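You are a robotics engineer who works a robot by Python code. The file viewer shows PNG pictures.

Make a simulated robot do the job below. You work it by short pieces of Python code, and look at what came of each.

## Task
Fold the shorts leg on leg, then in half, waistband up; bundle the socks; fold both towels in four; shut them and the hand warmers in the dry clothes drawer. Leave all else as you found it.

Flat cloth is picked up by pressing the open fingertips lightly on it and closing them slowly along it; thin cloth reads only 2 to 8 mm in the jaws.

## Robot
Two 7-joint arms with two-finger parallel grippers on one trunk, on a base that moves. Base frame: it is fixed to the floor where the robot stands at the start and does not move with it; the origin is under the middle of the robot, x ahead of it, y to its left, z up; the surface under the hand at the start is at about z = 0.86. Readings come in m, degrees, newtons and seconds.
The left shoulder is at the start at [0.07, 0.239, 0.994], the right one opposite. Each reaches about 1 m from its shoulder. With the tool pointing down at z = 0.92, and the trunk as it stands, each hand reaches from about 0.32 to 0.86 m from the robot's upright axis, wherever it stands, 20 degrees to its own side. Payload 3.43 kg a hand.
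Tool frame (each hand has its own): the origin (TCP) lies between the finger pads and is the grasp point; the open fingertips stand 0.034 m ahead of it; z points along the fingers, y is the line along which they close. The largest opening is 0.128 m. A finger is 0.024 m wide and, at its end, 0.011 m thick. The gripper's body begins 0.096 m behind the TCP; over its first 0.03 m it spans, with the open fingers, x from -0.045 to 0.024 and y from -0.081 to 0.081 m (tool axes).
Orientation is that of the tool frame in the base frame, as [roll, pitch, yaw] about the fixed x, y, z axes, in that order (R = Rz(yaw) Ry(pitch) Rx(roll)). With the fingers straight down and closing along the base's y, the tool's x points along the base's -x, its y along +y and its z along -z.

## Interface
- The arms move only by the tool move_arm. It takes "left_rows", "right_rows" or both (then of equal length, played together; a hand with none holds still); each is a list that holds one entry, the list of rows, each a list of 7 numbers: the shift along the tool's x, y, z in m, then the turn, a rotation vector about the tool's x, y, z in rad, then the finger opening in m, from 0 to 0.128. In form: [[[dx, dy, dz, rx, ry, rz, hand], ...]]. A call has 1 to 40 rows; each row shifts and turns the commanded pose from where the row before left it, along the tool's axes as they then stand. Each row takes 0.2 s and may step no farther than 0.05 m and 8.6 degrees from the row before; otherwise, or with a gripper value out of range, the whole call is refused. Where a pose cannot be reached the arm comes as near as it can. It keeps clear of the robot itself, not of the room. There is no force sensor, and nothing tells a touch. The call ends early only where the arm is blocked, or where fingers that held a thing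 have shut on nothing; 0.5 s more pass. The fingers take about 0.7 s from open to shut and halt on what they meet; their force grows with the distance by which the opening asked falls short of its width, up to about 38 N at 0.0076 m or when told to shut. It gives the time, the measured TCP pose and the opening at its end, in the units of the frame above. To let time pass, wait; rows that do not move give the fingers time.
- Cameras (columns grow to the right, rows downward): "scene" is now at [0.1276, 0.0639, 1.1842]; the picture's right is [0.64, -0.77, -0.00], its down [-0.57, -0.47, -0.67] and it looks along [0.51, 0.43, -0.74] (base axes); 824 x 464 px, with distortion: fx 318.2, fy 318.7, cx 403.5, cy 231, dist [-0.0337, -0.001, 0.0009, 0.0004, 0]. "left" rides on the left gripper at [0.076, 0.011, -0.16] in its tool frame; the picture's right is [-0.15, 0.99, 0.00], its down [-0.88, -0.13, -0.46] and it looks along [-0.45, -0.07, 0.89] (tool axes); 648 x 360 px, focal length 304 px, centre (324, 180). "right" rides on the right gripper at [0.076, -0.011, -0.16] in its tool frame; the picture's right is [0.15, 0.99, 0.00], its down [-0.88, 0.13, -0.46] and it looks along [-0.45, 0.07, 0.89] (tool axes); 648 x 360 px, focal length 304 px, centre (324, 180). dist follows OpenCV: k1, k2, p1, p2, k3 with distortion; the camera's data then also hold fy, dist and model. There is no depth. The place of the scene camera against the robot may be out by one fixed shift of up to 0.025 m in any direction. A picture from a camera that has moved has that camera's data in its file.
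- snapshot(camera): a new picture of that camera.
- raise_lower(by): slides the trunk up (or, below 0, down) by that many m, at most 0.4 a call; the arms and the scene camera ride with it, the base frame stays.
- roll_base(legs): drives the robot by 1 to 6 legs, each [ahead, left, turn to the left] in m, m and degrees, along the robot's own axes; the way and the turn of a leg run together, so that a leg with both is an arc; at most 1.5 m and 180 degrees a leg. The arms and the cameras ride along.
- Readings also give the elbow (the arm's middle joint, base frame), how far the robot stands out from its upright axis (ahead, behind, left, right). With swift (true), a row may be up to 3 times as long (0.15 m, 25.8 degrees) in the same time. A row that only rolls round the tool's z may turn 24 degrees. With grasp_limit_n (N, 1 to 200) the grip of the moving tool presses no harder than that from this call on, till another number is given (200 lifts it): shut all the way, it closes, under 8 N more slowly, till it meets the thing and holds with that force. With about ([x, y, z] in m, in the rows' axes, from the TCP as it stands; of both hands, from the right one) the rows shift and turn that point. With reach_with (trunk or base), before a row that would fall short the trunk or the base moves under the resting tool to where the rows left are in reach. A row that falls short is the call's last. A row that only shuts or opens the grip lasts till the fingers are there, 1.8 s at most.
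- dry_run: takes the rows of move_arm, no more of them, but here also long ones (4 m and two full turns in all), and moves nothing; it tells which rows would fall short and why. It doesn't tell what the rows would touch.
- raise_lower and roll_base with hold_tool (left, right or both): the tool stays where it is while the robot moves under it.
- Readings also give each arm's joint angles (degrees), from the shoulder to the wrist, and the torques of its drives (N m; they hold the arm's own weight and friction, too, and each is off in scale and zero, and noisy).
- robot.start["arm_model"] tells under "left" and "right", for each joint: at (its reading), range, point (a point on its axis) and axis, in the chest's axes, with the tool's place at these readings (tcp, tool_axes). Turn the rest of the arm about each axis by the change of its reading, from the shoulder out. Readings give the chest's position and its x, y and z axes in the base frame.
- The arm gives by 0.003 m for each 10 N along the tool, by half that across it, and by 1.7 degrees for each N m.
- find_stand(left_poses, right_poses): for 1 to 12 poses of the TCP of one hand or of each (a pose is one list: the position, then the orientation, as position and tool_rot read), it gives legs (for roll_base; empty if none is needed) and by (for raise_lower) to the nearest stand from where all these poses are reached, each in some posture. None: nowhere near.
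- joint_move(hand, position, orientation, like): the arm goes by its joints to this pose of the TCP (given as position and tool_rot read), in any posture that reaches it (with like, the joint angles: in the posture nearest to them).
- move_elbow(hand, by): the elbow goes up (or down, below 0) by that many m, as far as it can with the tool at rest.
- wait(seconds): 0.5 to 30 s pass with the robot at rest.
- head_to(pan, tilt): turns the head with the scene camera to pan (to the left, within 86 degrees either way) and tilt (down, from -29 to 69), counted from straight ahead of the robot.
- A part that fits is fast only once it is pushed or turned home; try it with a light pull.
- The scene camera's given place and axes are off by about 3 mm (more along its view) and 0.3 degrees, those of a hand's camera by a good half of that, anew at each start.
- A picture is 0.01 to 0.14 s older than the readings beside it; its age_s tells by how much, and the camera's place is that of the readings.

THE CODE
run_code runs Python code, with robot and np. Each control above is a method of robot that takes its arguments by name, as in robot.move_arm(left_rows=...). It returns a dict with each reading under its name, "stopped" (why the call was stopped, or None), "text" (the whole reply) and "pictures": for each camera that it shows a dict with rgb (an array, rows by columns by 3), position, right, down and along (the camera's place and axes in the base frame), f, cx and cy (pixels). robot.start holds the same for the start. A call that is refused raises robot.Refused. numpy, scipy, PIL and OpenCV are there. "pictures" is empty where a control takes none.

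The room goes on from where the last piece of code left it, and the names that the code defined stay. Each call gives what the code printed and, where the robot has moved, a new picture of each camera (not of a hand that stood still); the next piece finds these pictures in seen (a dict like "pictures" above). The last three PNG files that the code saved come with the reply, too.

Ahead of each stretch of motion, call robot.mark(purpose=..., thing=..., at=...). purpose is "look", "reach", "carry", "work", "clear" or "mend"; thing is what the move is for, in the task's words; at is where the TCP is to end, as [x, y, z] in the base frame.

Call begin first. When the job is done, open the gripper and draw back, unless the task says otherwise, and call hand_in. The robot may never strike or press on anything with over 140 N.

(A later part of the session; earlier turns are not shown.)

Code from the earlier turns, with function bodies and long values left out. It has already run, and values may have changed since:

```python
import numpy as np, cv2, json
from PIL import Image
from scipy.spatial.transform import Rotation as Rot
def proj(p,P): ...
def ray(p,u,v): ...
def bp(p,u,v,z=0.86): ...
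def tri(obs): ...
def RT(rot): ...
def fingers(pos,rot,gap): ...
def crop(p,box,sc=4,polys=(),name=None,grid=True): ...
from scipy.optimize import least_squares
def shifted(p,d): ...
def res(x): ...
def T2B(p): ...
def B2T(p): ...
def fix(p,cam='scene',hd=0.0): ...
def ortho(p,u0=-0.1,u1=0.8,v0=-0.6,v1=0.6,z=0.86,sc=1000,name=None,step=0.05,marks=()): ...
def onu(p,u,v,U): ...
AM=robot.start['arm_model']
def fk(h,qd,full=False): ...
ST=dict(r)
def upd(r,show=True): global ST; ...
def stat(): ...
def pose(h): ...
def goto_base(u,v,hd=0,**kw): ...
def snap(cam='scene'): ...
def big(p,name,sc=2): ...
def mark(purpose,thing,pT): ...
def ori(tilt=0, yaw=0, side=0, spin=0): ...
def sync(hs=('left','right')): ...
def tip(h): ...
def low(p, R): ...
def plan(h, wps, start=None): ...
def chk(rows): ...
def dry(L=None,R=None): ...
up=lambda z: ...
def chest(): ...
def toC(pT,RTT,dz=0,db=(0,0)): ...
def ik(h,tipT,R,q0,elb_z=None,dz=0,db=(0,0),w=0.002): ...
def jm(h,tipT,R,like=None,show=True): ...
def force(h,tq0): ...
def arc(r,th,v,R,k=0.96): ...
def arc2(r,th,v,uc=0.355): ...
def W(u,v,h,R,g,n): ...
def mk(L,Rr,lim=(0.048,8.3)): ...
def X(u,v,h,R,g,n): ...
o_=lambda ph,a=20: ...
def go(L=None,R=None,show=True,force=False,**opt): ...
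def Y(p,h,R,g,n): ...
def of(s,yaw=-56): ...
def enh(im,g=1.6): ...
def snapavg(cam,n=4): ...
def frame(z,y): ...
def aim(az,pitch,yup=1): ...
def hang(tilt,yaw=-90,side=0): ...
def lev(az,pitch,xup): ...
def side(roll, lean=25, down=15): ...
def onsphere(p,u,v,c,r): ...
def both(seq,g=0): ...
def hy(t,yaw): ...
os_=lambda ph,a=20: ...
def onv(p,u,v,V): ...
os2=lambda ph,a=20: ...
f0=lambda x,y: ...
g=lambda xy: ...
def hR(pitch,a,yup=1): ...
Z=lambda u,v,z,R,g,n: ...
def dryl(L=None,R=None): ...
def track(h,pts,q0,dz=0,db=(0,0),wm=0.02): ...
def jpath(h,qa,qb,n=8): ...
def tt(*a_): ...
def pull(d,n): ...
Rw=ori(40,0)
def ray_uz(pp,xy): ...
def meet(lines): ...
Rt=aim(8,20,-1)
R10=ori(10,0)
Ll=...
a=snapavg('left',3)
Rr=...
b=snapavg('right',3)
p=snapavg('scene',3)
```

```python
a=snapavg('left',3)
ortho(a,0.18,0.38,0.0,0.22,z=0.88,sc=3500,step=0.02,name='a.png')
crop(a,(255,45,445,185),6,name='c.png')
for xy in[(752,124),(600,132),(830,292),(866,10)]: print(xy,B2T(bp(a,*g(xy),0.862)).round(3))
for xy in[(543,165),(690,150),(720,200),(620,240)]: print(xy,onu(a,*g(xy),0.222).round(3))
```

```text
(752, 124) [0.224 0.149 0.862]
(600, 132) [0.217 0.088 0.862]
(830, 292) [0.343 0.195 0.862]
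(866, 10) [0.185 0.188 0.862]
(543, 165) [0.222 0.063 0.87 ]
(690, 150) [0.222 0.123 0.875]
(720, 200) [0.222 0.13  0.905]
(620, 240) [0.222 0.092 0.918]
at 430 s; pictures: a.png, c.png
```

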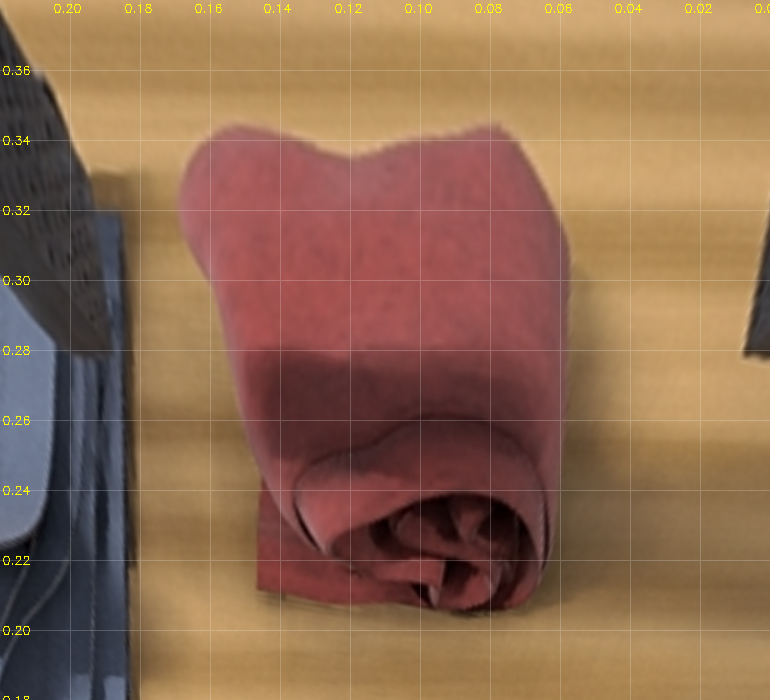

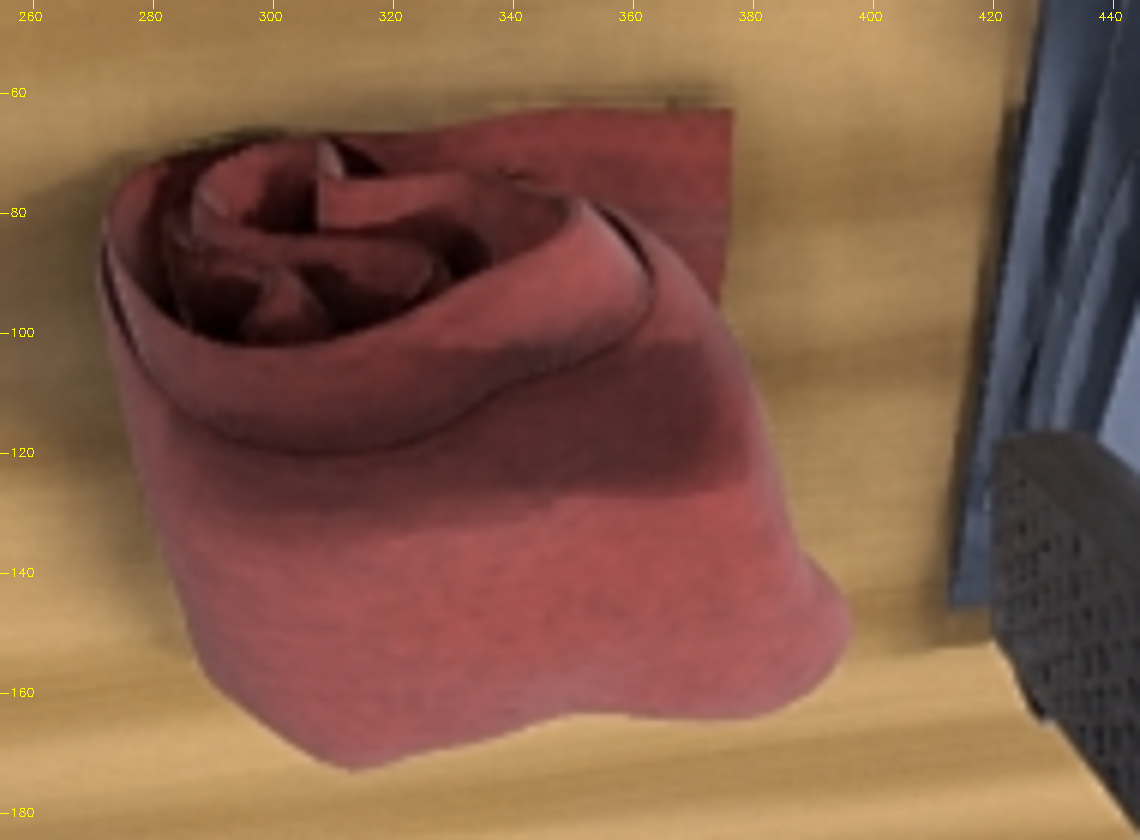

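```python
mark('reach','socks',[0.261,0.106,0.895])
R30=ori(30,0)
Rr=[Z(-0.148,-0.247,0.709,aim(3,55,-1),0.03,2),Z(-0.168,-0.247,0.722,aim(3,57,-1),0.032,2),Z(-0.18,-0.245,0.757,aim(3,55,-1),0.036,2),Z(-0.125,-0.18,0.815,aim(10,38,-1),0.05,4),Z(-0.105,-0.07,0.85,aim(14,26,-1),0.065,4),Z(-0.085,0.048,0.866,aim(14,20,-1),0.07,4)]
Ll=[X(0.262,0.106,0.04,R30,0.12,6),W(0.275,0.106,0.008,R30,0.116,6),W(0.277,0.106,-0.001,R30,0.116,6)]
for o in track('right',[(w[0],w[1]) for w in Rr],ST['right_joint angles']): print(o)
print(Ll[-1][0])
go(Ll,Rr)
a=snapavg('left',3);b=snapavg('right',3);p=snapavg('scene',3)
big(a,'a.png');big(b,'b.png');ortho(p,-0.3,0.05,-0.36,0.05,z=0.697,sc=2400,name='c.png')
```

```text
([31, 55, -80, 127, 5, -71, -11], 0.0, [-0.42, -0.56, 1.01])
([29, 56, -76, 131, 8, -74, -12], 0.0, [-0.43, -0.57, 1.01])
([28, 57, -74, 137, 6, -78, -12], 0.0, [-0.43, -0.57, 1.02])
([24, 50, -69, 138, -9, -75, -19], 0.0, [-0.43, -0.54, 0.98])
([17, 33, -64, 134, -24, -74, -30], 0.0, [-0.44, -0.44, 0.89])
([14, 14, -62, 124, -35, -72, -38], 0.0, [-0.45, -0.31, 0.84])
[0.2873923 0.106     0.865    ]
t 434.2 base [-0.627  0.013] hd -0.5 chest z 1.2438 head [-10.1, 44.9]
  left tcp [0.2717 0.1062 0.8953] tip [0.2886 0.1062 0.8658] z [ 0.5   0.   -0.87] y [-0.  1.  0.] gap 0.1157 elb [-0.14  0.27  1.18] q [83, 7, -102, 42, 73, -53, 45]
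  right tcp [-0.1166  0.0405  0.8776] tip [-0.0856  0.0482  0.8659] z [ 0.91  0.23 -0.35] y [-0.34 -0.08 -0.94] gap 0.0692 elb [-0.31 -0.35  0.92] q [37, 20, -88, 124, -30, -88, -14]
  err left [1.3 0.2 0.9] 0.1 tq [42.1, -0.0, 3.7, -0.6, -0.1, 0.9, -0.1]
  err right [-0.6  0.2 -0. ] 0.2 tq [20.2, -0.8, 5.1, 4.4, -1.0, 0.3, 0.2]
at 434 s; pictures: scene, right, left, a.png, b.png, c.png
```

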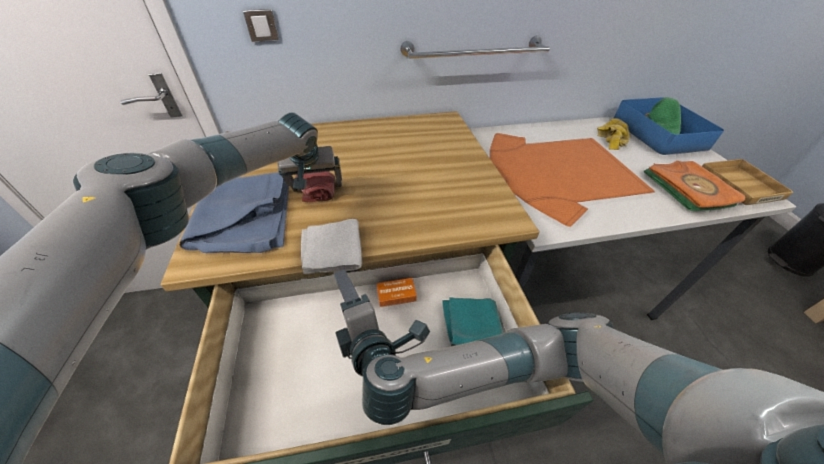

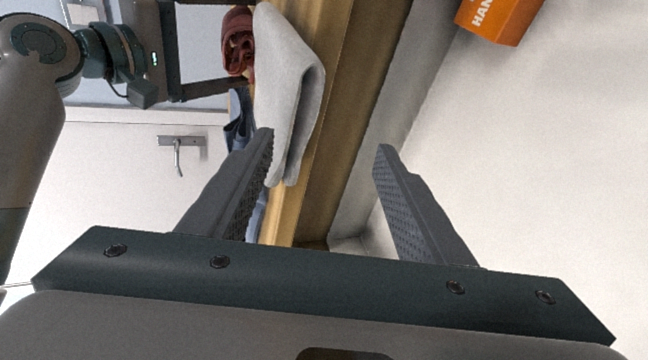

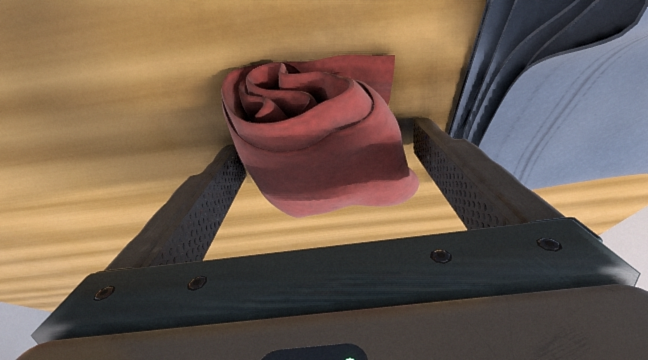

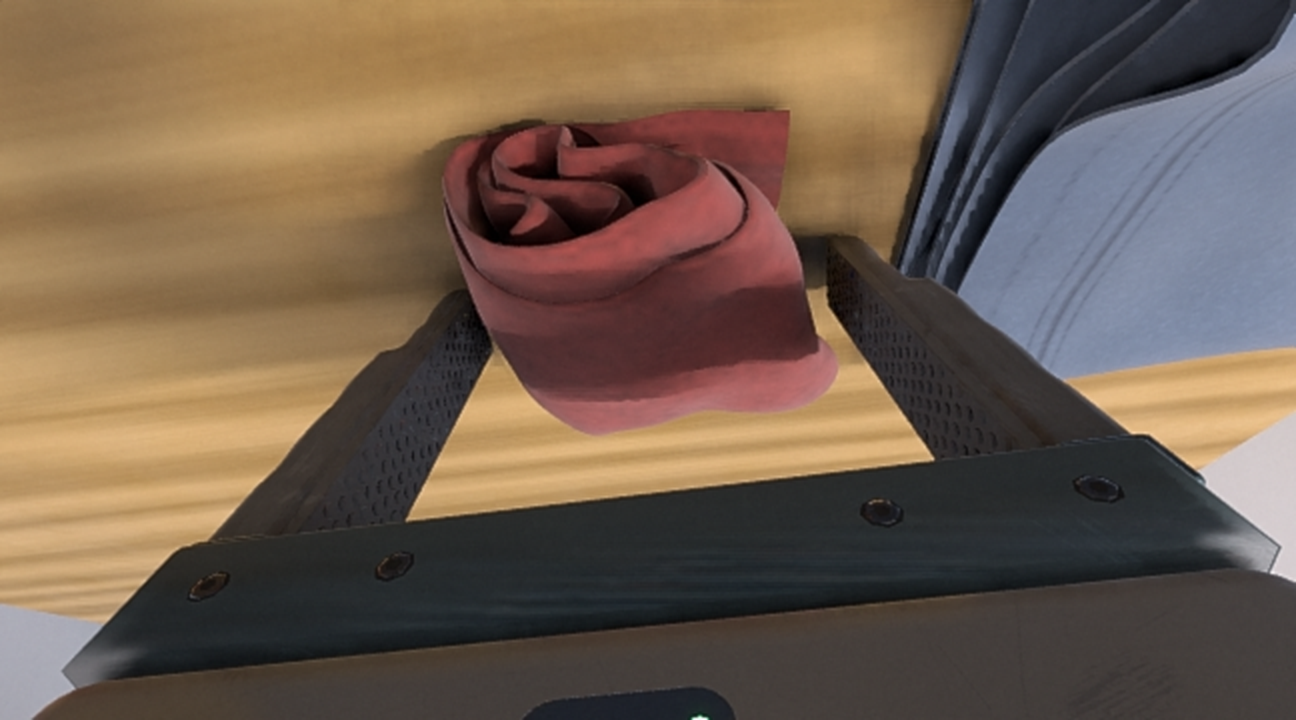

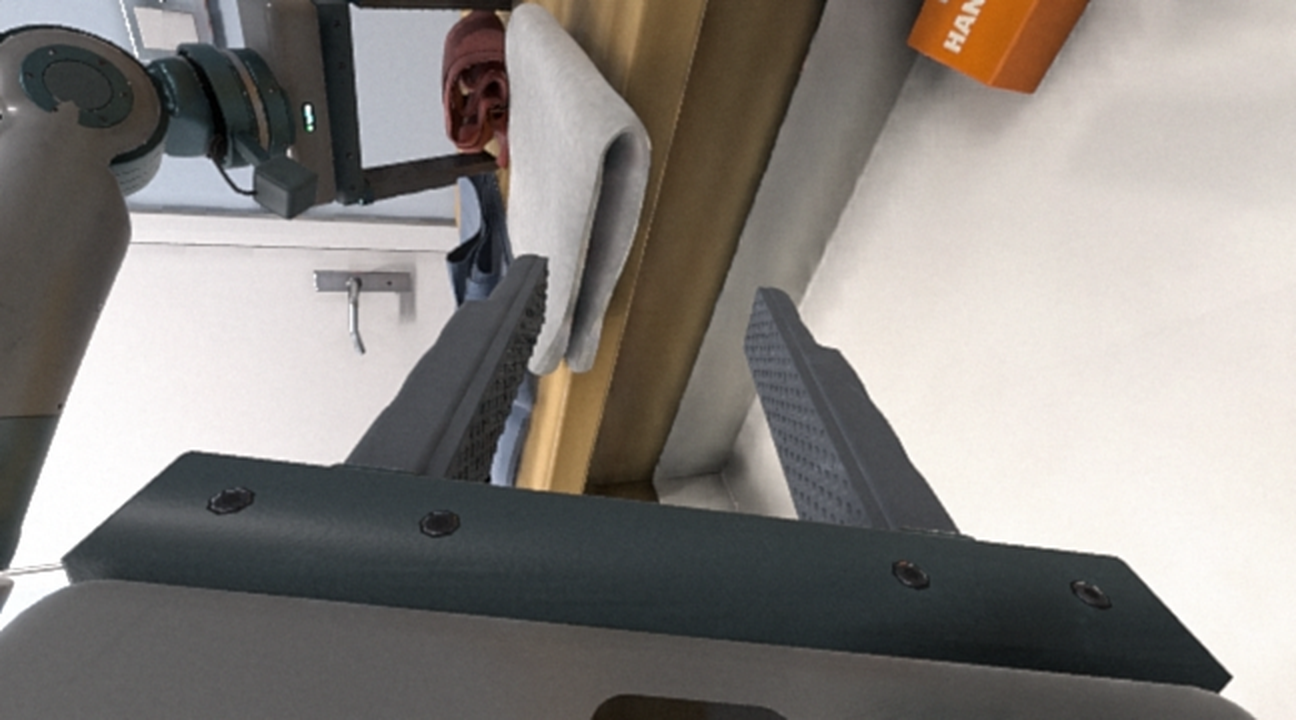

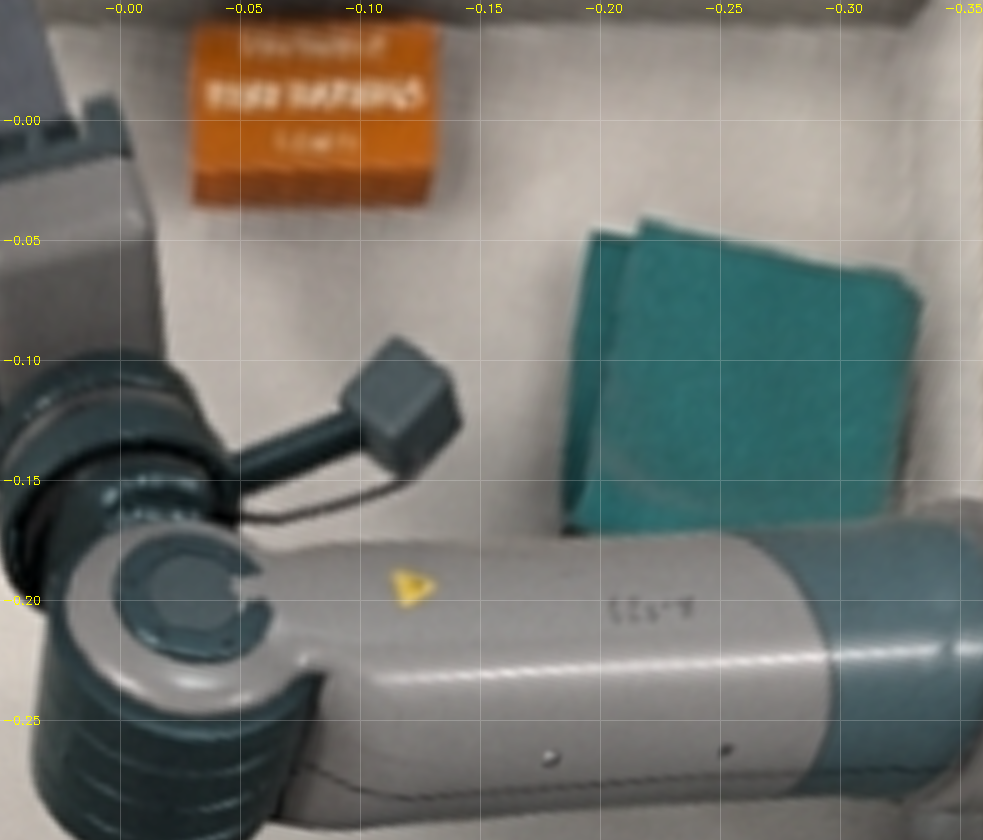

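```python
def emu(h,wps,q0=None,start=None,every=3,pr=True):
    rows,out=plan(h,wps,start);q=np.array(ST[h+'_joint angles'] if q0 is None else q0,float);c,A=chest();res=[]
    rg=np.array(AM[h]['range'],float)
    for i,(P,R,gp) in enumerate(out):
        p_,Rc=toC(P,R,0,(0,0));qp=q.copy()
        def f(q):
            pos,Rt,pp,ax=fk(h,q,True)
            return list((pos-p_)*300)+list(Rot.from_matrix(Rc.T@Rt).as_rotvec()*100)+list((q-qp)*0.002)
        q=least_squares(f,np.clip(q,rg[:,0]+1.1,rg[:,1]-1.1),bounds=(rg[:,0]+1,rg[:,1]-1)).x
        pos,Rt,pp,ax=fk(h,q,True)
        if pr and (i%every==every-1 or i==len(out)-1): print(i+1,q.round(0).astype(int).tolist(),round(float(np.linalg.norm(pos-p_)),3),'elb',B2T(A@pp[3]+c).round(2),'wr',B2T(A@pp[5]+c).round(2))
    return q
print('check');emu('right',Rr,[36,55,-86,127,5,-70,-7],(np.array([-0.1664,-0.2486,0.734]),aim(3,55,-1),0.01),every=9)
for xy in[(648,150),(620,260),(580,372),(605,160),(580,260),(540,374)]:
    print(xy,[onu(b,*g(xy),U).round(3).tolist() for U in(-0.025,-0.035)])
Rt=aim(12,20,-1);vw=0.072
gripW=[Z(-0.045,vw-0.01,0.862,Rt,0.068,2),Z(0.003,vw,0.862,Rt,0.060,3),Z(0.0,vw,0.864,Rt,0.04,1),Z(-0.004,vw,0.866,Rt,0.022,1),Z(-0.006,vw,0.867,Rt,0.0,1),Z(-0.006,vw,0.867,Rt,0.0,2)]
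carryW=[Z(-0.05,0.055,0.872,aim(12,22,-1),0,2),Z(-0.10,0.02,0.865,aim(12,26,-1),0,3),Z(-0.125,-0.03,0.845,aim(11,32,-1),0,3),Z(-0.09,-0.085,0.82,aim(10,42,-1),0,4),Z(-0.058,-0.09,0.80,aim(10,45,-1),0,3)]
layW=[Z(-0.08,-0.093,0.770,aim(10,47,-1),0,2),Z(-0.118,-0.097,0.735,aim(10,51,-1),0,3),Z(-0.150,-0.10,0.705,aim(10,56,-1),0,3)]
emu('right',gripW+carryW+layW)
```

```text
check
9 [37, 55, -85, 138, -6, -77, -8] 0.0 elb [-0.4  -0.56  1.03] wr [-0.34 -0.23  0.98]
18 [37, 20, -88, 124, -30, -87, -14] 0.0 elb [-0.31 -0.35  0.91] wr [-0.33 -0.01  0.96]
(648, 150) [[-0.025, 0.02, 0.853], [-0.035, 0.016, 0.857]]
(620, 260) [[-0.025, 0.071, 0.854], [-0.035, 0.064, 0.858]]
(580, 372) [[-0.025, 0.138, 0.862], [-0.035, 0.129, 0.866]]
(605, 160) [[-0.025, 0.026, 0.87], [-0.035, 0.021, 0.873]]
(580, 260) [[-0.025, 0.071, 0.872], [-0.035, 0.065, 0.876]]
(540, 374) [[-0.025, 0.138, 0.882], [-0.035, 0.129, 0.885]]
3 [41, 17, -85, 114, -26, -83, -12] 0.0 elb [-0.29 -0.32  0.93] wr [-0.27  0.01  0.95]
6 [42, 16, -84, 111, -24, -81, -12] 0.0 elb [-0.28 -0.32  0.93] wr [-0.25  0.02  0.96]
9 [42, 16, -84, 112, -24, -82, -12] 0.0 elb [-0.28 -0.32  0.93] wr [-0.25  0.02  0.96]
12 [40, 18, -85, 120, -24, -88, -14] 0.0 elb [-0.29 -0.33  0.93] wr [-0.29  0.    0.97]
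15 [37, 22, -86, 129, -24, -93, -16] 0.0 elb [-0.31 -0.36  0.92] wr [-0.34 -0.03  0.98]
18 [35, 28, -85, 134, -19, -94, -15] 0.0 elb [-0.33 -0.41  0.92] wr [-0.35 -0.07  0.99]
21 [38, 35, -81, 133, -5, -89, -15] 0.0 elb [-0.33 -0.45  0.96] wr [-0.31 -0.11  1.  ]
24 [41, 36, -78, 127, 4, -84, -17] 0.0 elb [-0.32 -0.45  0.97] wr [-0.26 -0.12  1.  ]
27 [39, 36, -80, 125, 4, -82, -16] 0.0 elb [-0.33 -0.46  0.96] wr [-0.26 -0.13  0.97]
30 [36, 36, -81, 125, 3, -82, -15] 0.0 elb [-0.35 -0.46  0.95] wr [-0.29 -0.13  0.94]
33 [34, 36, -82, 124, 5, -83, -15] 0.0 elb [-0.36 -0.46  0.94] wr [-0.3  -0.13  0.93]
at 434 s; pictures: none, as the robot has not moved
```

```python
mark('reach','white towel',[-0.037,0.065,0.879])
Ps=Ll[-1][0]
gripW=[Z(-0.045,vw-0.01,0.864,Rt,0.068,2),Z(0.003,vw,0.864,Rt,0.062,3),Z(0.0,vw,0.865,Rt,0.04,1),Z(-0.004,vw,0.866,Rt,0.022,1),Z(-0.006,vw,0.867,Rt,0.0,1),Z(-0.006,vw,0.867,Rt,0.0,2)]
go([(Ps+[-0.006,0,0],R30,0.10,2),(Ps+[-0.006,0,0],R30,0.045,8)],gripW)
a=snapavg('left',3);b=snapavg('right',3)
crop(a,(200,30,450,240),4,name='a.png');crop(b,(200,0,430,240),4,name='b.png')
```

```text
t 440.3 base [-0.627  0.013] hd -0.5 chest z 1.2442 head [-10.1, 44.9]
  left tcp [0.266  0.1076 0.8953] tip [0.2829 0.1076 0.8658] z [ 0.5  -0.   -0.87] y [0. 1. 0.] gap 0.0453 elb [-0.14  0.28  1.19] q [83, 8, -104, 45, 74, -52, 47]
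  right tcp [-0.0375  0.0667  0.8795] tip [-0.0062  0.0733  0.8681] z [ 0.92  0.19 -0.34] y [-0.33 -0.07 -0.94] gap 0.0108 elb [-0.28 -0.32  0.93] q [42, 16, -84, 113, -25, -82, -12]
  err left [1.6 1.6 0.9] 0.1 tq [41.5, -0.7, 3.7, -0.1, 0.0, 0.7, -0.0]
  err right [-0.3  1.3  0.9] 0.4 tq [22.2, -2.7, 4.9, 4.3, -0.2, 0.0, 0.0]
at 441 s; pictures: scene, right, left, a.png, b.png
```

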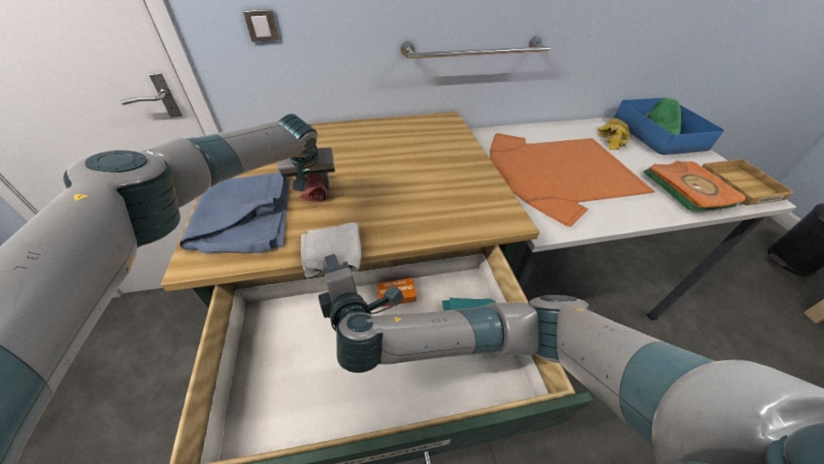

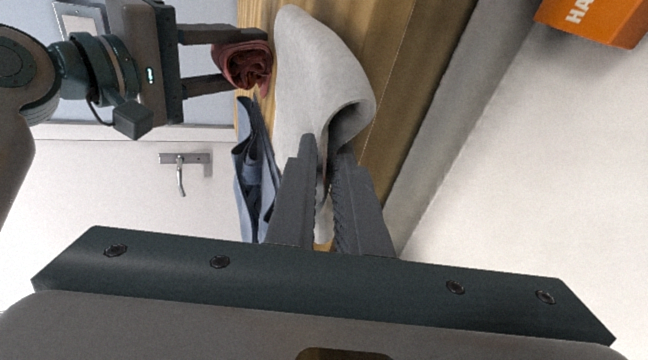

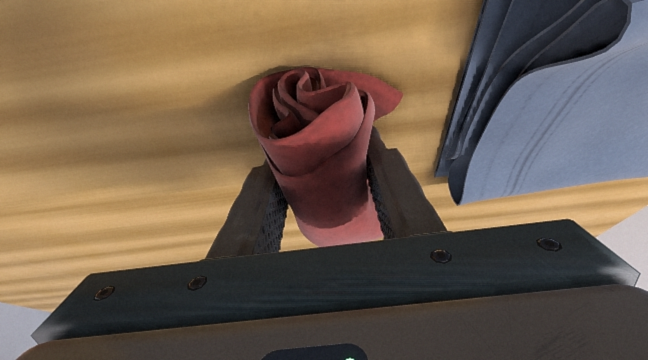

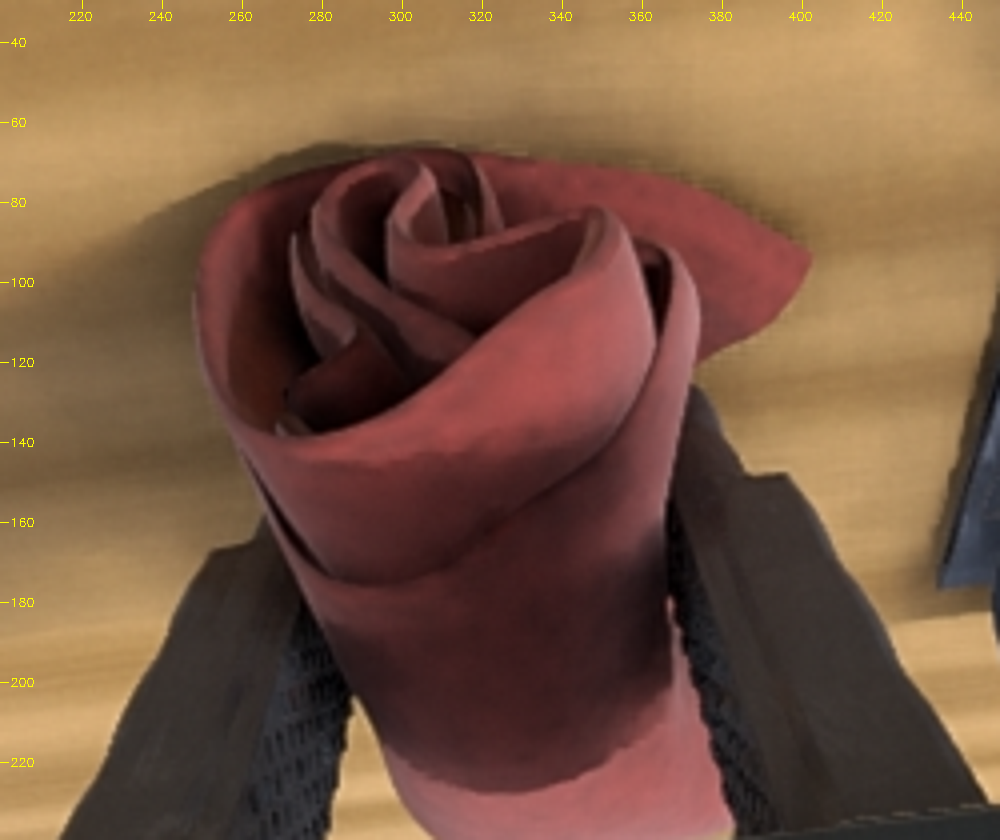

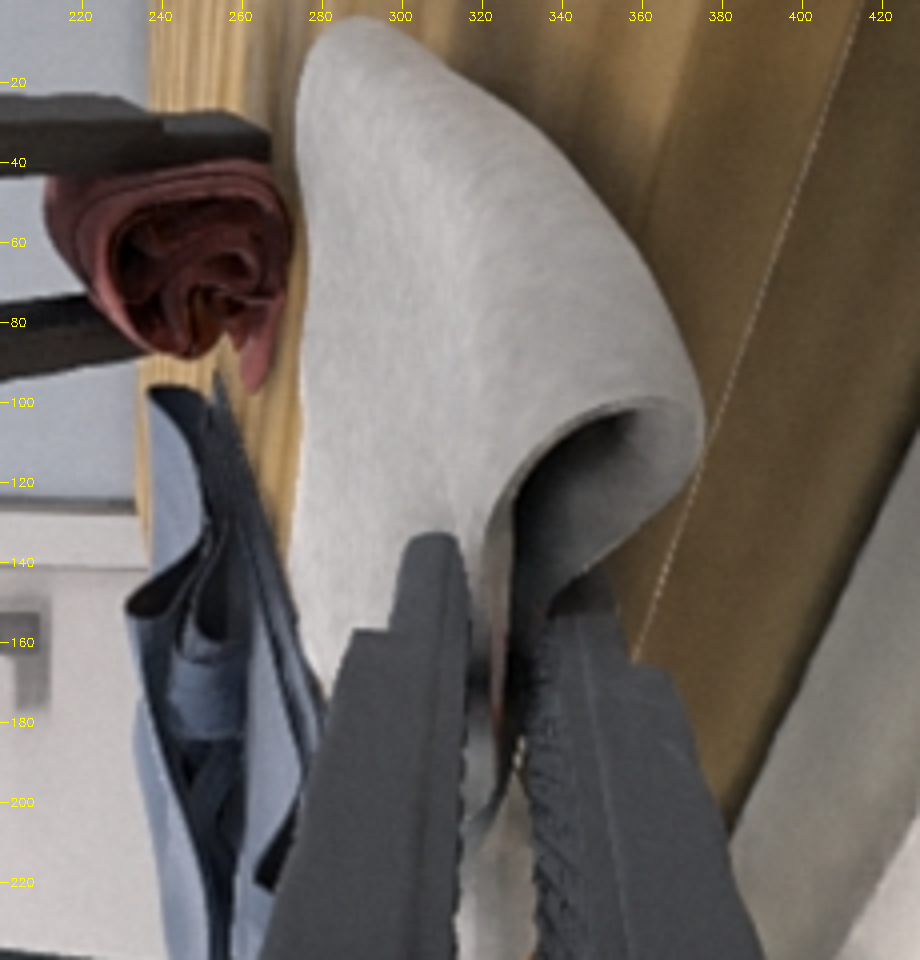

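```python
mark('carry','white towel',[-0.082,-0.094,0.824])
P1=Ps+[-0.006,0,0]
go([(P1,R30,0.03,5),(P1+[-0.003,0,0.012],R30,0.03,3),(P1+[-0.02,0,0.06],R30,0.03,7)],carryW)
a=snapavg('left',3);b=snapavg('right',3);p=snapavg('scene',3)
crop(a,(200,30,450,240),4,name='a.png');big(b,'b.png');crop(p,(340,240,520,380),6,name='c.png')
```

```text
t 444.2 base [-0.627  0.013] hd -0.5 chest z 1.2436 head [-10.1, 44.9]
  left tcp [0.2459 0.1067 0.9536] tip [0.2629 0.1066 0.9242] z [ 0.5  -0.   -0.87] y [ 0.  1. -0.] gap 0.0304 elb [-0.14  0.31  1.23] q [89, 13, -105, 58, 73, -57, 54]
  right tcp [-0.081  -0.0942  0.8248] tip [-0.0573 -0.09    0.8008] z [ 0.7   0.12 -0.71] y [-0.7  -0.13 -0.71] gap 0.0103 elb [-0.32 -0.45  0.98] q [42, 36, -78, 126, 5, -83, -17]
  err left [ 1.5  0.7 -0.8] 0.2 tq [44.2, -0.6, 5.3, -1.3, -0.2, 0.6, -0.1]
  err right [0.7 0.  0.8] 0.2 tq [21.7, 5.5, 5.6, 3.3, -0.7, 0.2, 0.1]
at 445 s; pictures: scene, right, left, a.png, b.png, c.png
```

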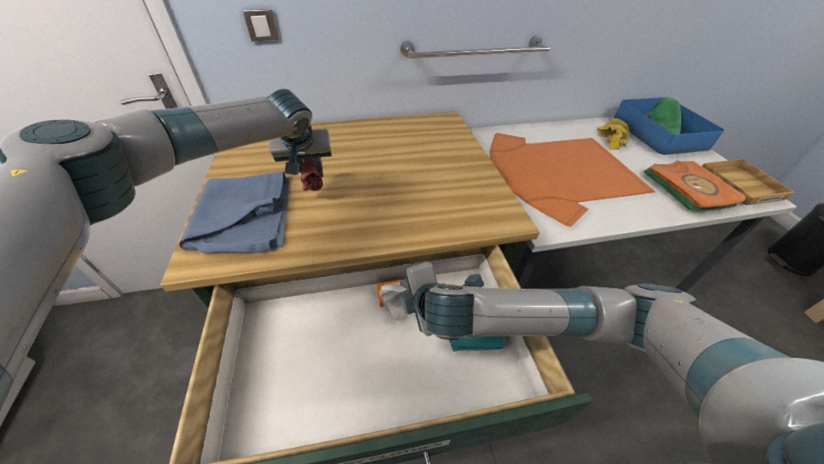

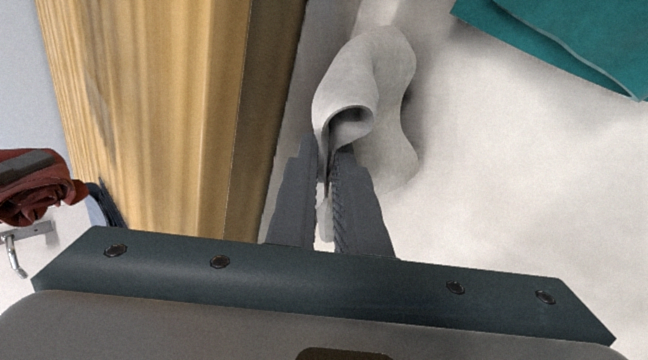

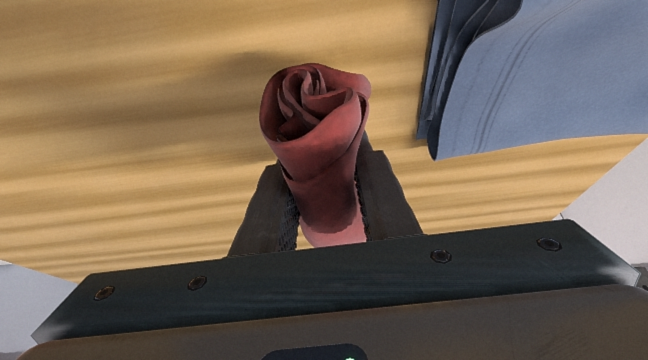

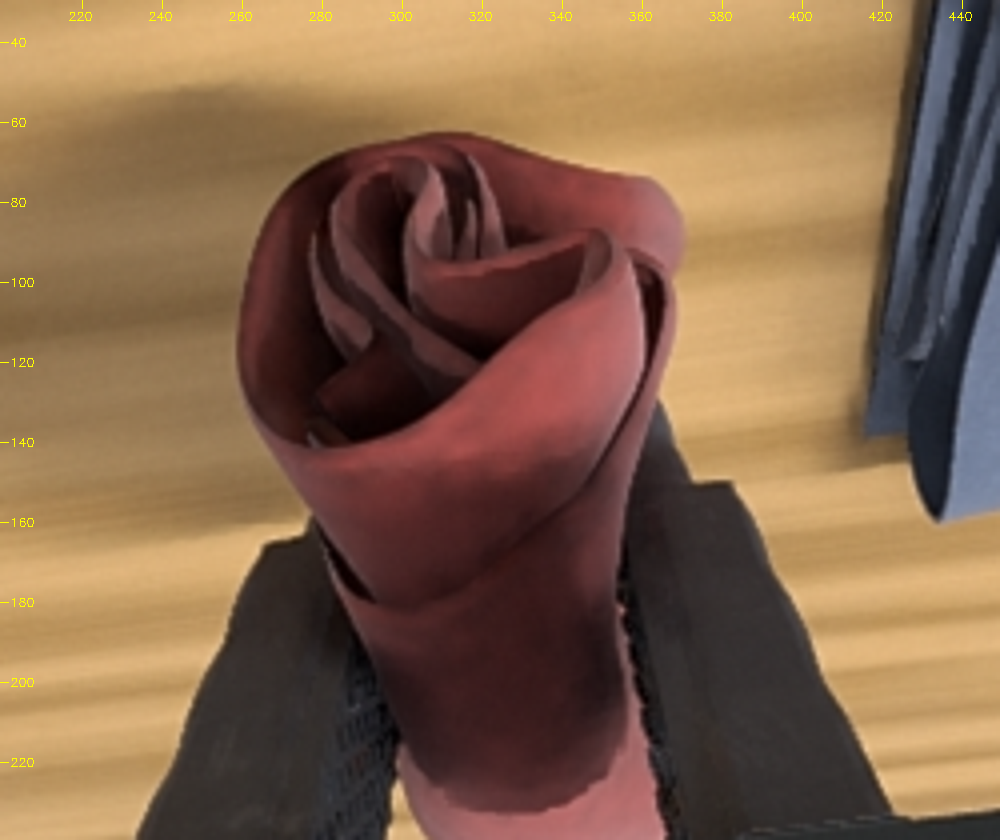

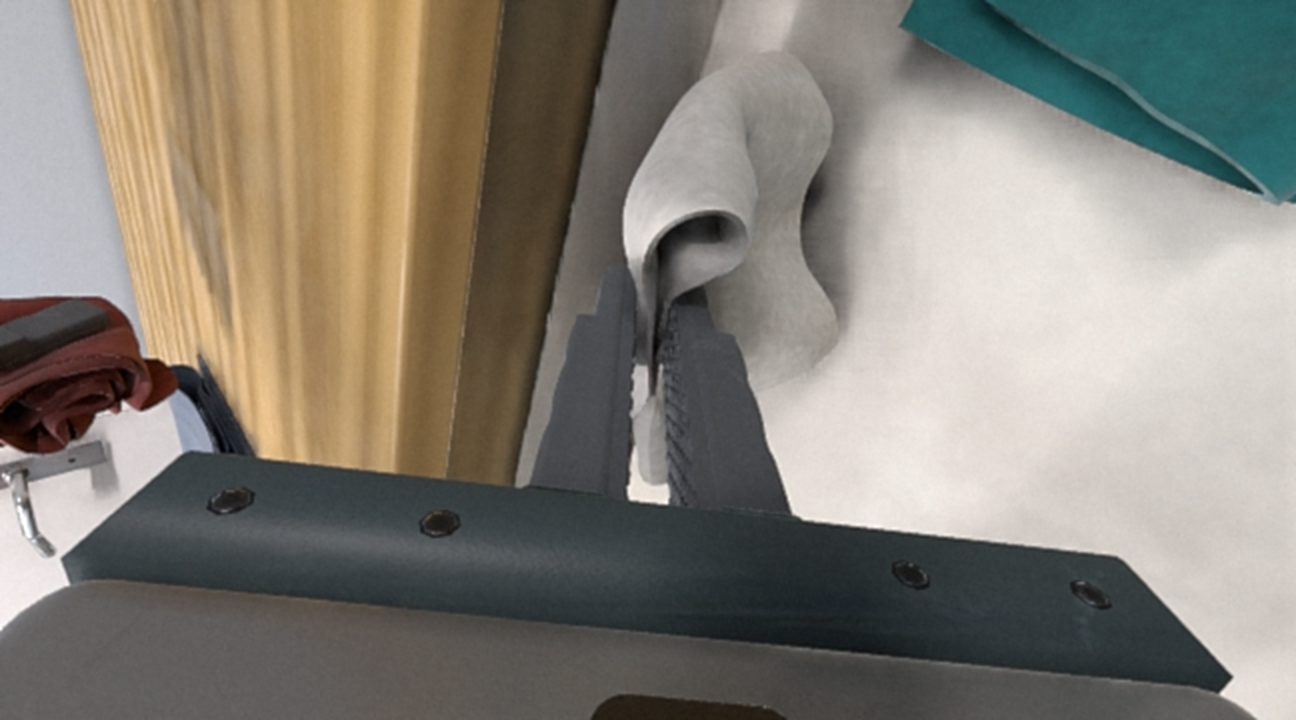

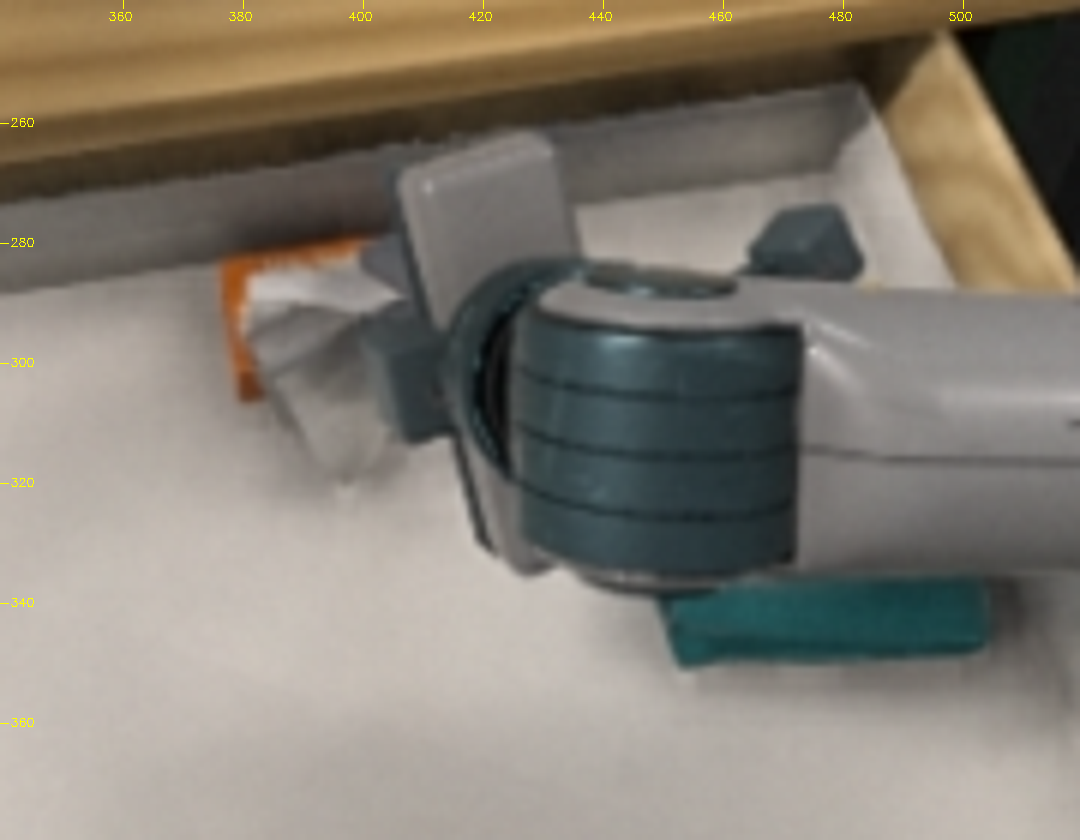

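```python
print(tt((p,397,319.5),(b,*g((838,335)))))
for xy in[(838,335),(832,120),(803,230),(790,55)]:
    print(xy,[B2T(bp(b,*g(xy),z)).round(3)[:2].tolist() for z in(0.685,0.695,0.705)])
print([B2T(bp(p,397,319.5,z)).round(3)[:2].tolist() for z in(0.685,0.695,0.705)])
```

```text
(array([-0.0842, -0.0695,  0.698 ]), [[0.4, 0.8], [-2.7, -0.3]])
(838, 335) [[-0.082, -0.065], [-0.085, -0.069], [-0.089, -0.074]]
(832, 120) [[-0.034, -0.148], [-0.039, -0.149], [-0.044, -0.151]]
(803, 230) [[-0.043, -0.1], [-0.048, -0.103], [-0.053, -0.106]]
(790, 55) [[-0.001, -0.165], [-0.008, -0.166], [-0.015, -0.167]]
[[-0.074, -0.07], [-0.08, -0.069], [-0.086, -0.068]]
at 445 s; pictures: none, as the robot has not moved
```

```python
mark('carry','white towel',[-0.178,-0.098,0.736])
layW=[Z(-0.060,-0.088,0.787,aim(10,45,-1),0,2),Z(-0.10,-0.090,0.776,aim(10,47,-1),0,3),Z(-0.135,-0.093,0.745,aim(9,53,-1),0,3),Z(-0.162,-0.095,0.707,aim(8,61,-1),0,3)]
go(None,layW)
b=snapavg('right',3);p=snapavg('scene',3)
big(b,'b.png');crop(p,(340,260,520,400),6,name='c.png')
```

```text
t 447.8 base [-0.627  0.013] hd -0.5 chest z 1.2441 head [-10.1, 44.9]
  left tcp [0.2459 0.1066 0.9532] tip [0.2629 0.1066 0.9238] z [ 0.5  -0.   -0.87] y [ 0.  1. -0.] gap 0.0304 elb [-0.14  0.31  1.23] q [89, 13, -105, 58, 73, -57, 54]
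  right tcp [-0.1777 -0.0976  0.7379] tip [-0.1613 -0.0953  0.7082] z [ 0.48  0.07 -0.87] y [-0.86 -0.13 -0.49] gap 0.0099 elb [-0.35 -0.45  0.94] q [35, 35, -81, 125, 11, -88, -15]
  err right [ 0.7 -0.3  1.2] 0.4 tq [17.1, 5.8, 4.6, 4.3, 0.3, -0.0, 0.0]
at 448 s; pictures: scene, right, b.png, c.png
```

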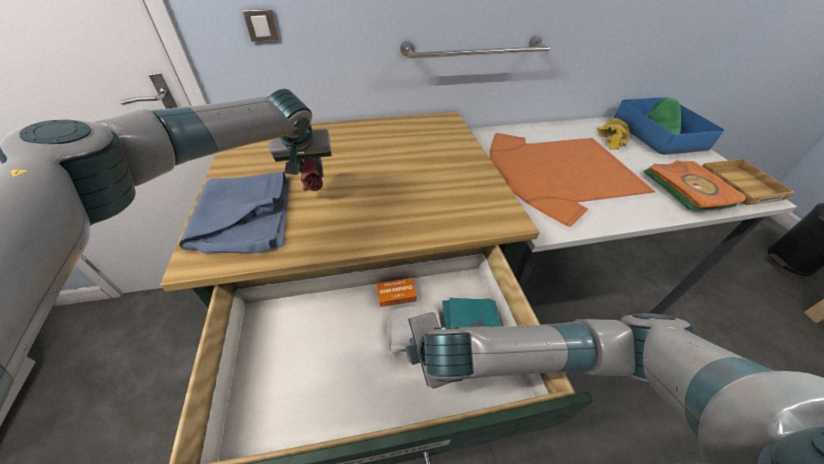

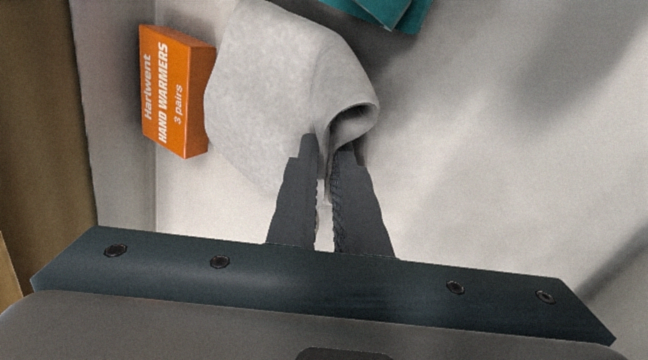

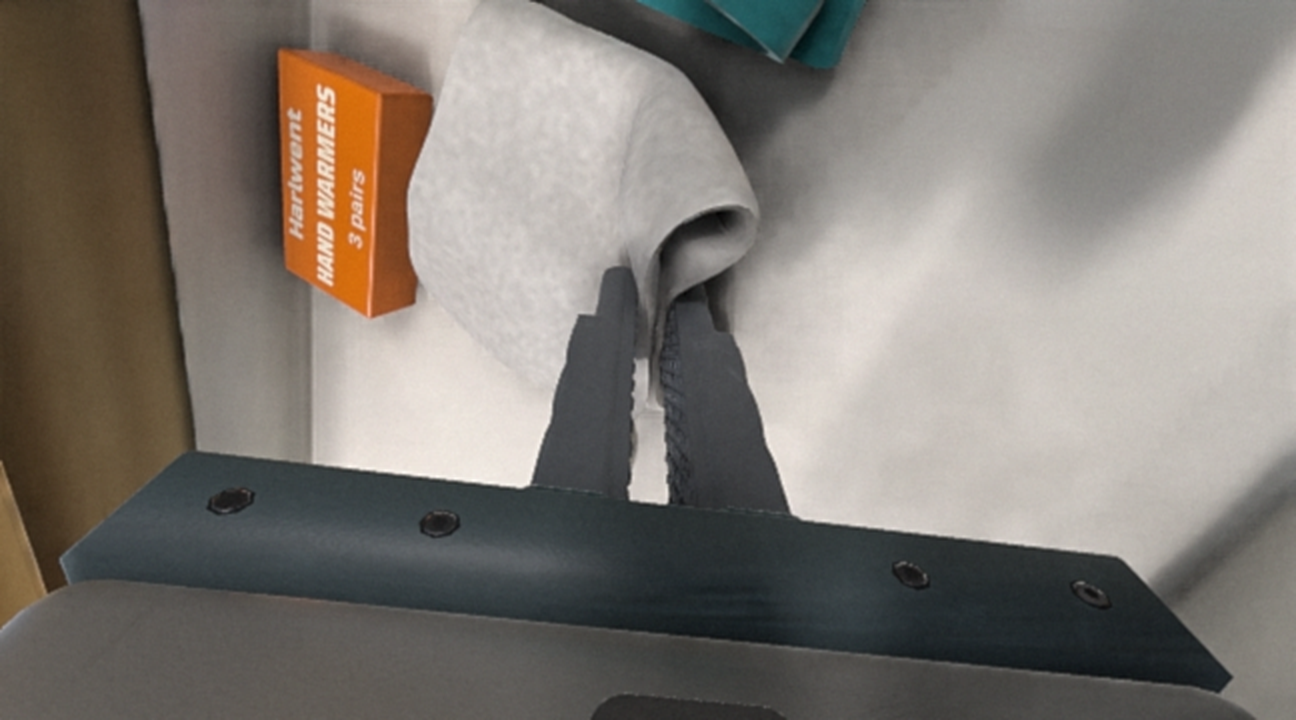

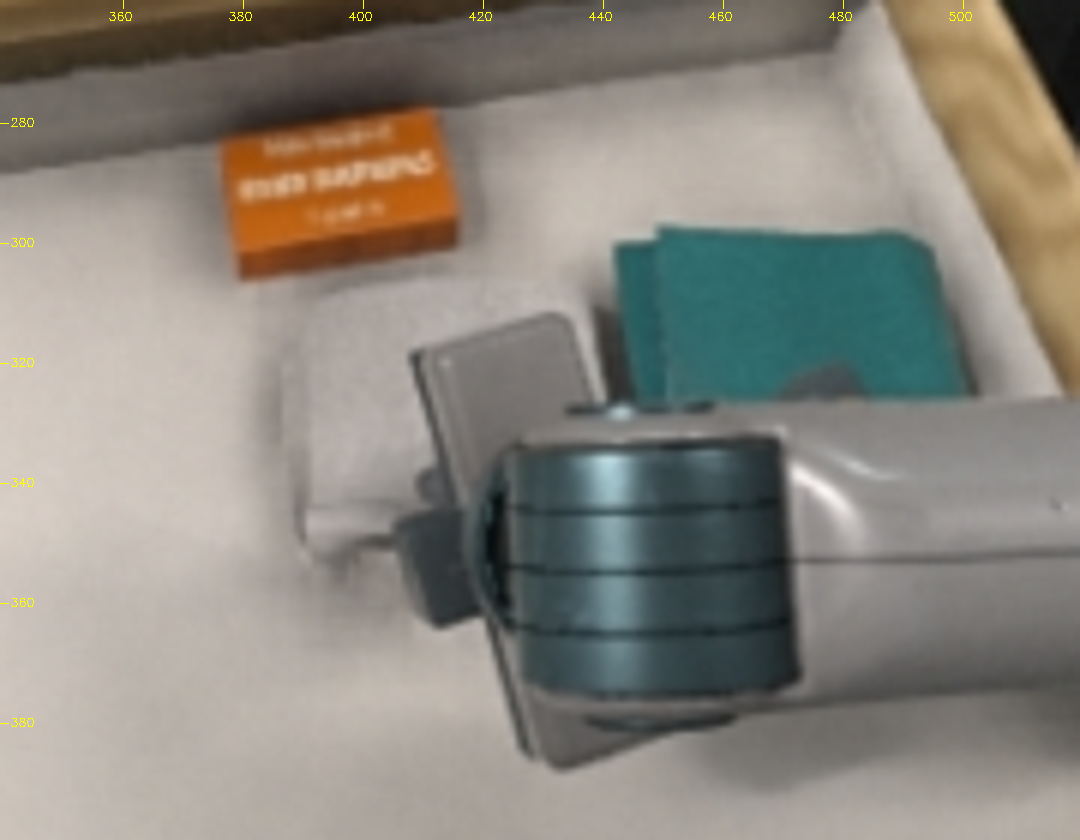

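```python
b=snapavg('right',8);p=snapavg('scene',8)
def st(im,lo=110,hi=235): return np.clip((im.astype(float)-lo)/(hi-lo)*255,0,255).astype(np.uint8)
o1=st(ortho(b,-0.22,0.0,-0.2,0.02,z=0.697,sc=3000,step=0.02));o2=st(ortho(p,-0.22,0.0,-0.2,0.02,z=0.697,sc=3000,step=0.02),110,210)
Image.fromarray(np.hstack([o1,o2])).save('o.png')
Image.fromarray(st(b['rgb'][0:230,180:400])).resize((880,920),Image.BICUBIC).save('b.png')
```

```text
at 448 s; pictures: o.png, b.png
```

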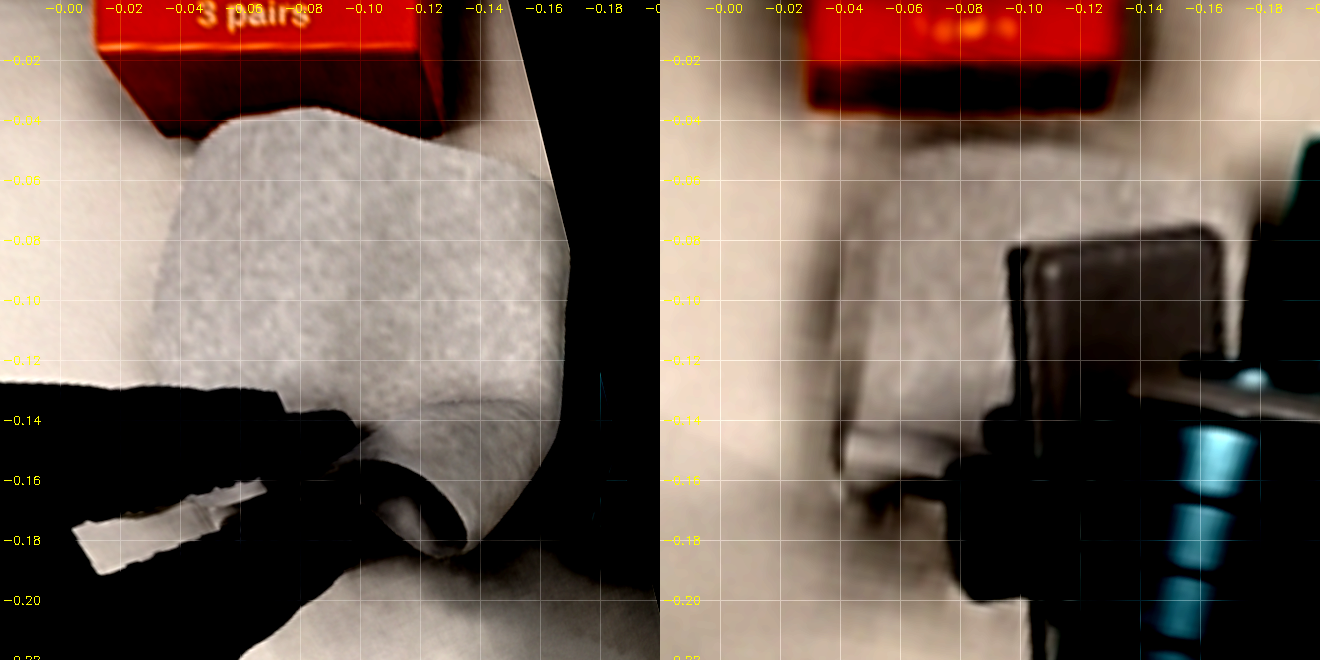

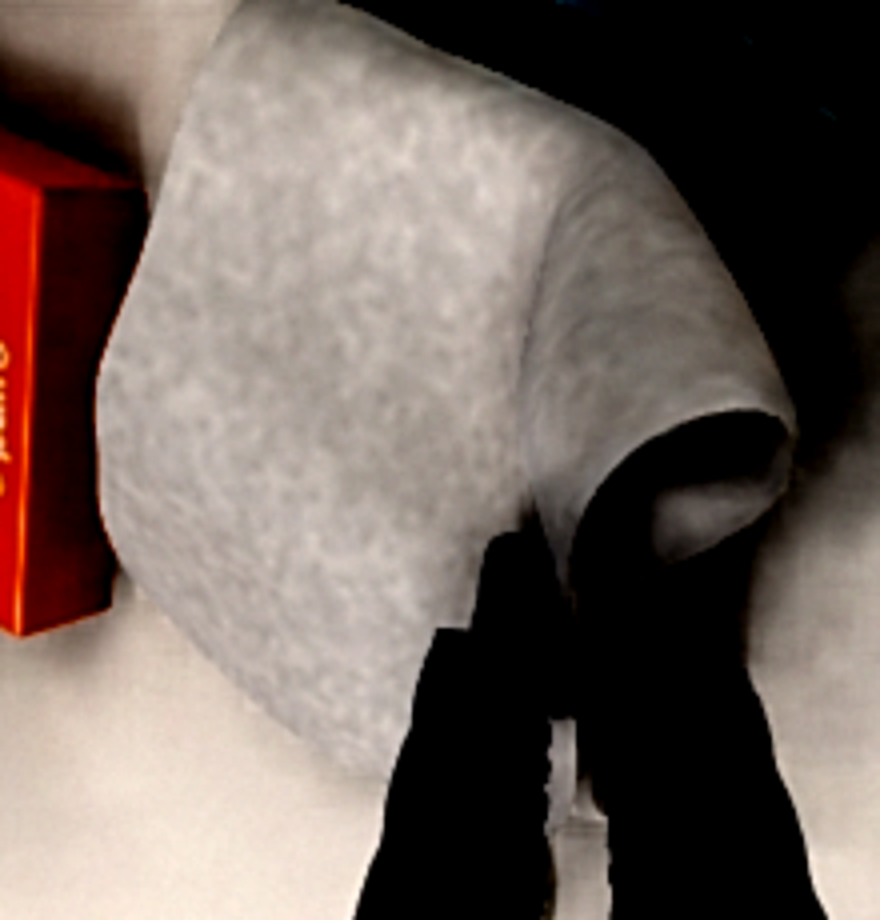

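```python
mark('carry','socks',[-0.114,0.117,0.83])
Ls=[Z(0.10,0.11,0.93,ori(30,-3),0.03,5),Z(-0.06,0.115,0.905,ori(27,-7),0.03,5),Z(-0.10,0.115,0.80,ori(25,-10),0.03,4)]
emu('left',Ls,every=5)
go(Ls,None)
a=snapavg('left',6);big(a,'a.png')
print(proj(a,T2B([-0.055,-0.04,0.69])))
```

```text
5 [93, 27, -108, 100, 59, -66, 81] 0.0 elb [-0.16  0.42  1.26] wr [-0.03  0.12  1.16]
10 [92, 33, -110, 127, 51, -75, 96] 0.0 elb [-0.18  0.45  1.24] wr [-0.18  0.13  1.15]
14 [81, 32, -116, 126, 38, -73, 99] 0.0 elb [-0.18  0.45  1.17] wr [-0.21  0.13  1.04]
t 451.3 base [-0.627  0.013] hd -0.5 chest z 1.2443 head [-10.1, 44.9]
  left tcp [-0.1127  0.1183  0.8299] tip [-0.0985  0.1158  0.7991] z [ 0.42 -0.07 -0.91] y [0.17 0.99 0.  ] gap 0.0301 elb [-0.18  0.45  1.17] q [82, 31, -117, 126, 38, -72, 100]
  right tcp [-0.1779 -0.0974  0.7379] tip [-0.1616 -0.0951  0.7081] z [ 0.48  0.07 -0.88] y [-0.87 -0.13 -0.48] gap 0.0099 elb [-0.35 -0.45  0.94] q [35, 35, -81, 125, 11, -88, -15]
  err left [ 1.4  0.8 -0.9] 0.1 tq [30.0, 0.5, 5.2, 2.1, -0.2, -0.0, -0.1]
[196.78124452 139.53541867]
at 452 s; pictures: scene, left, a.png
```

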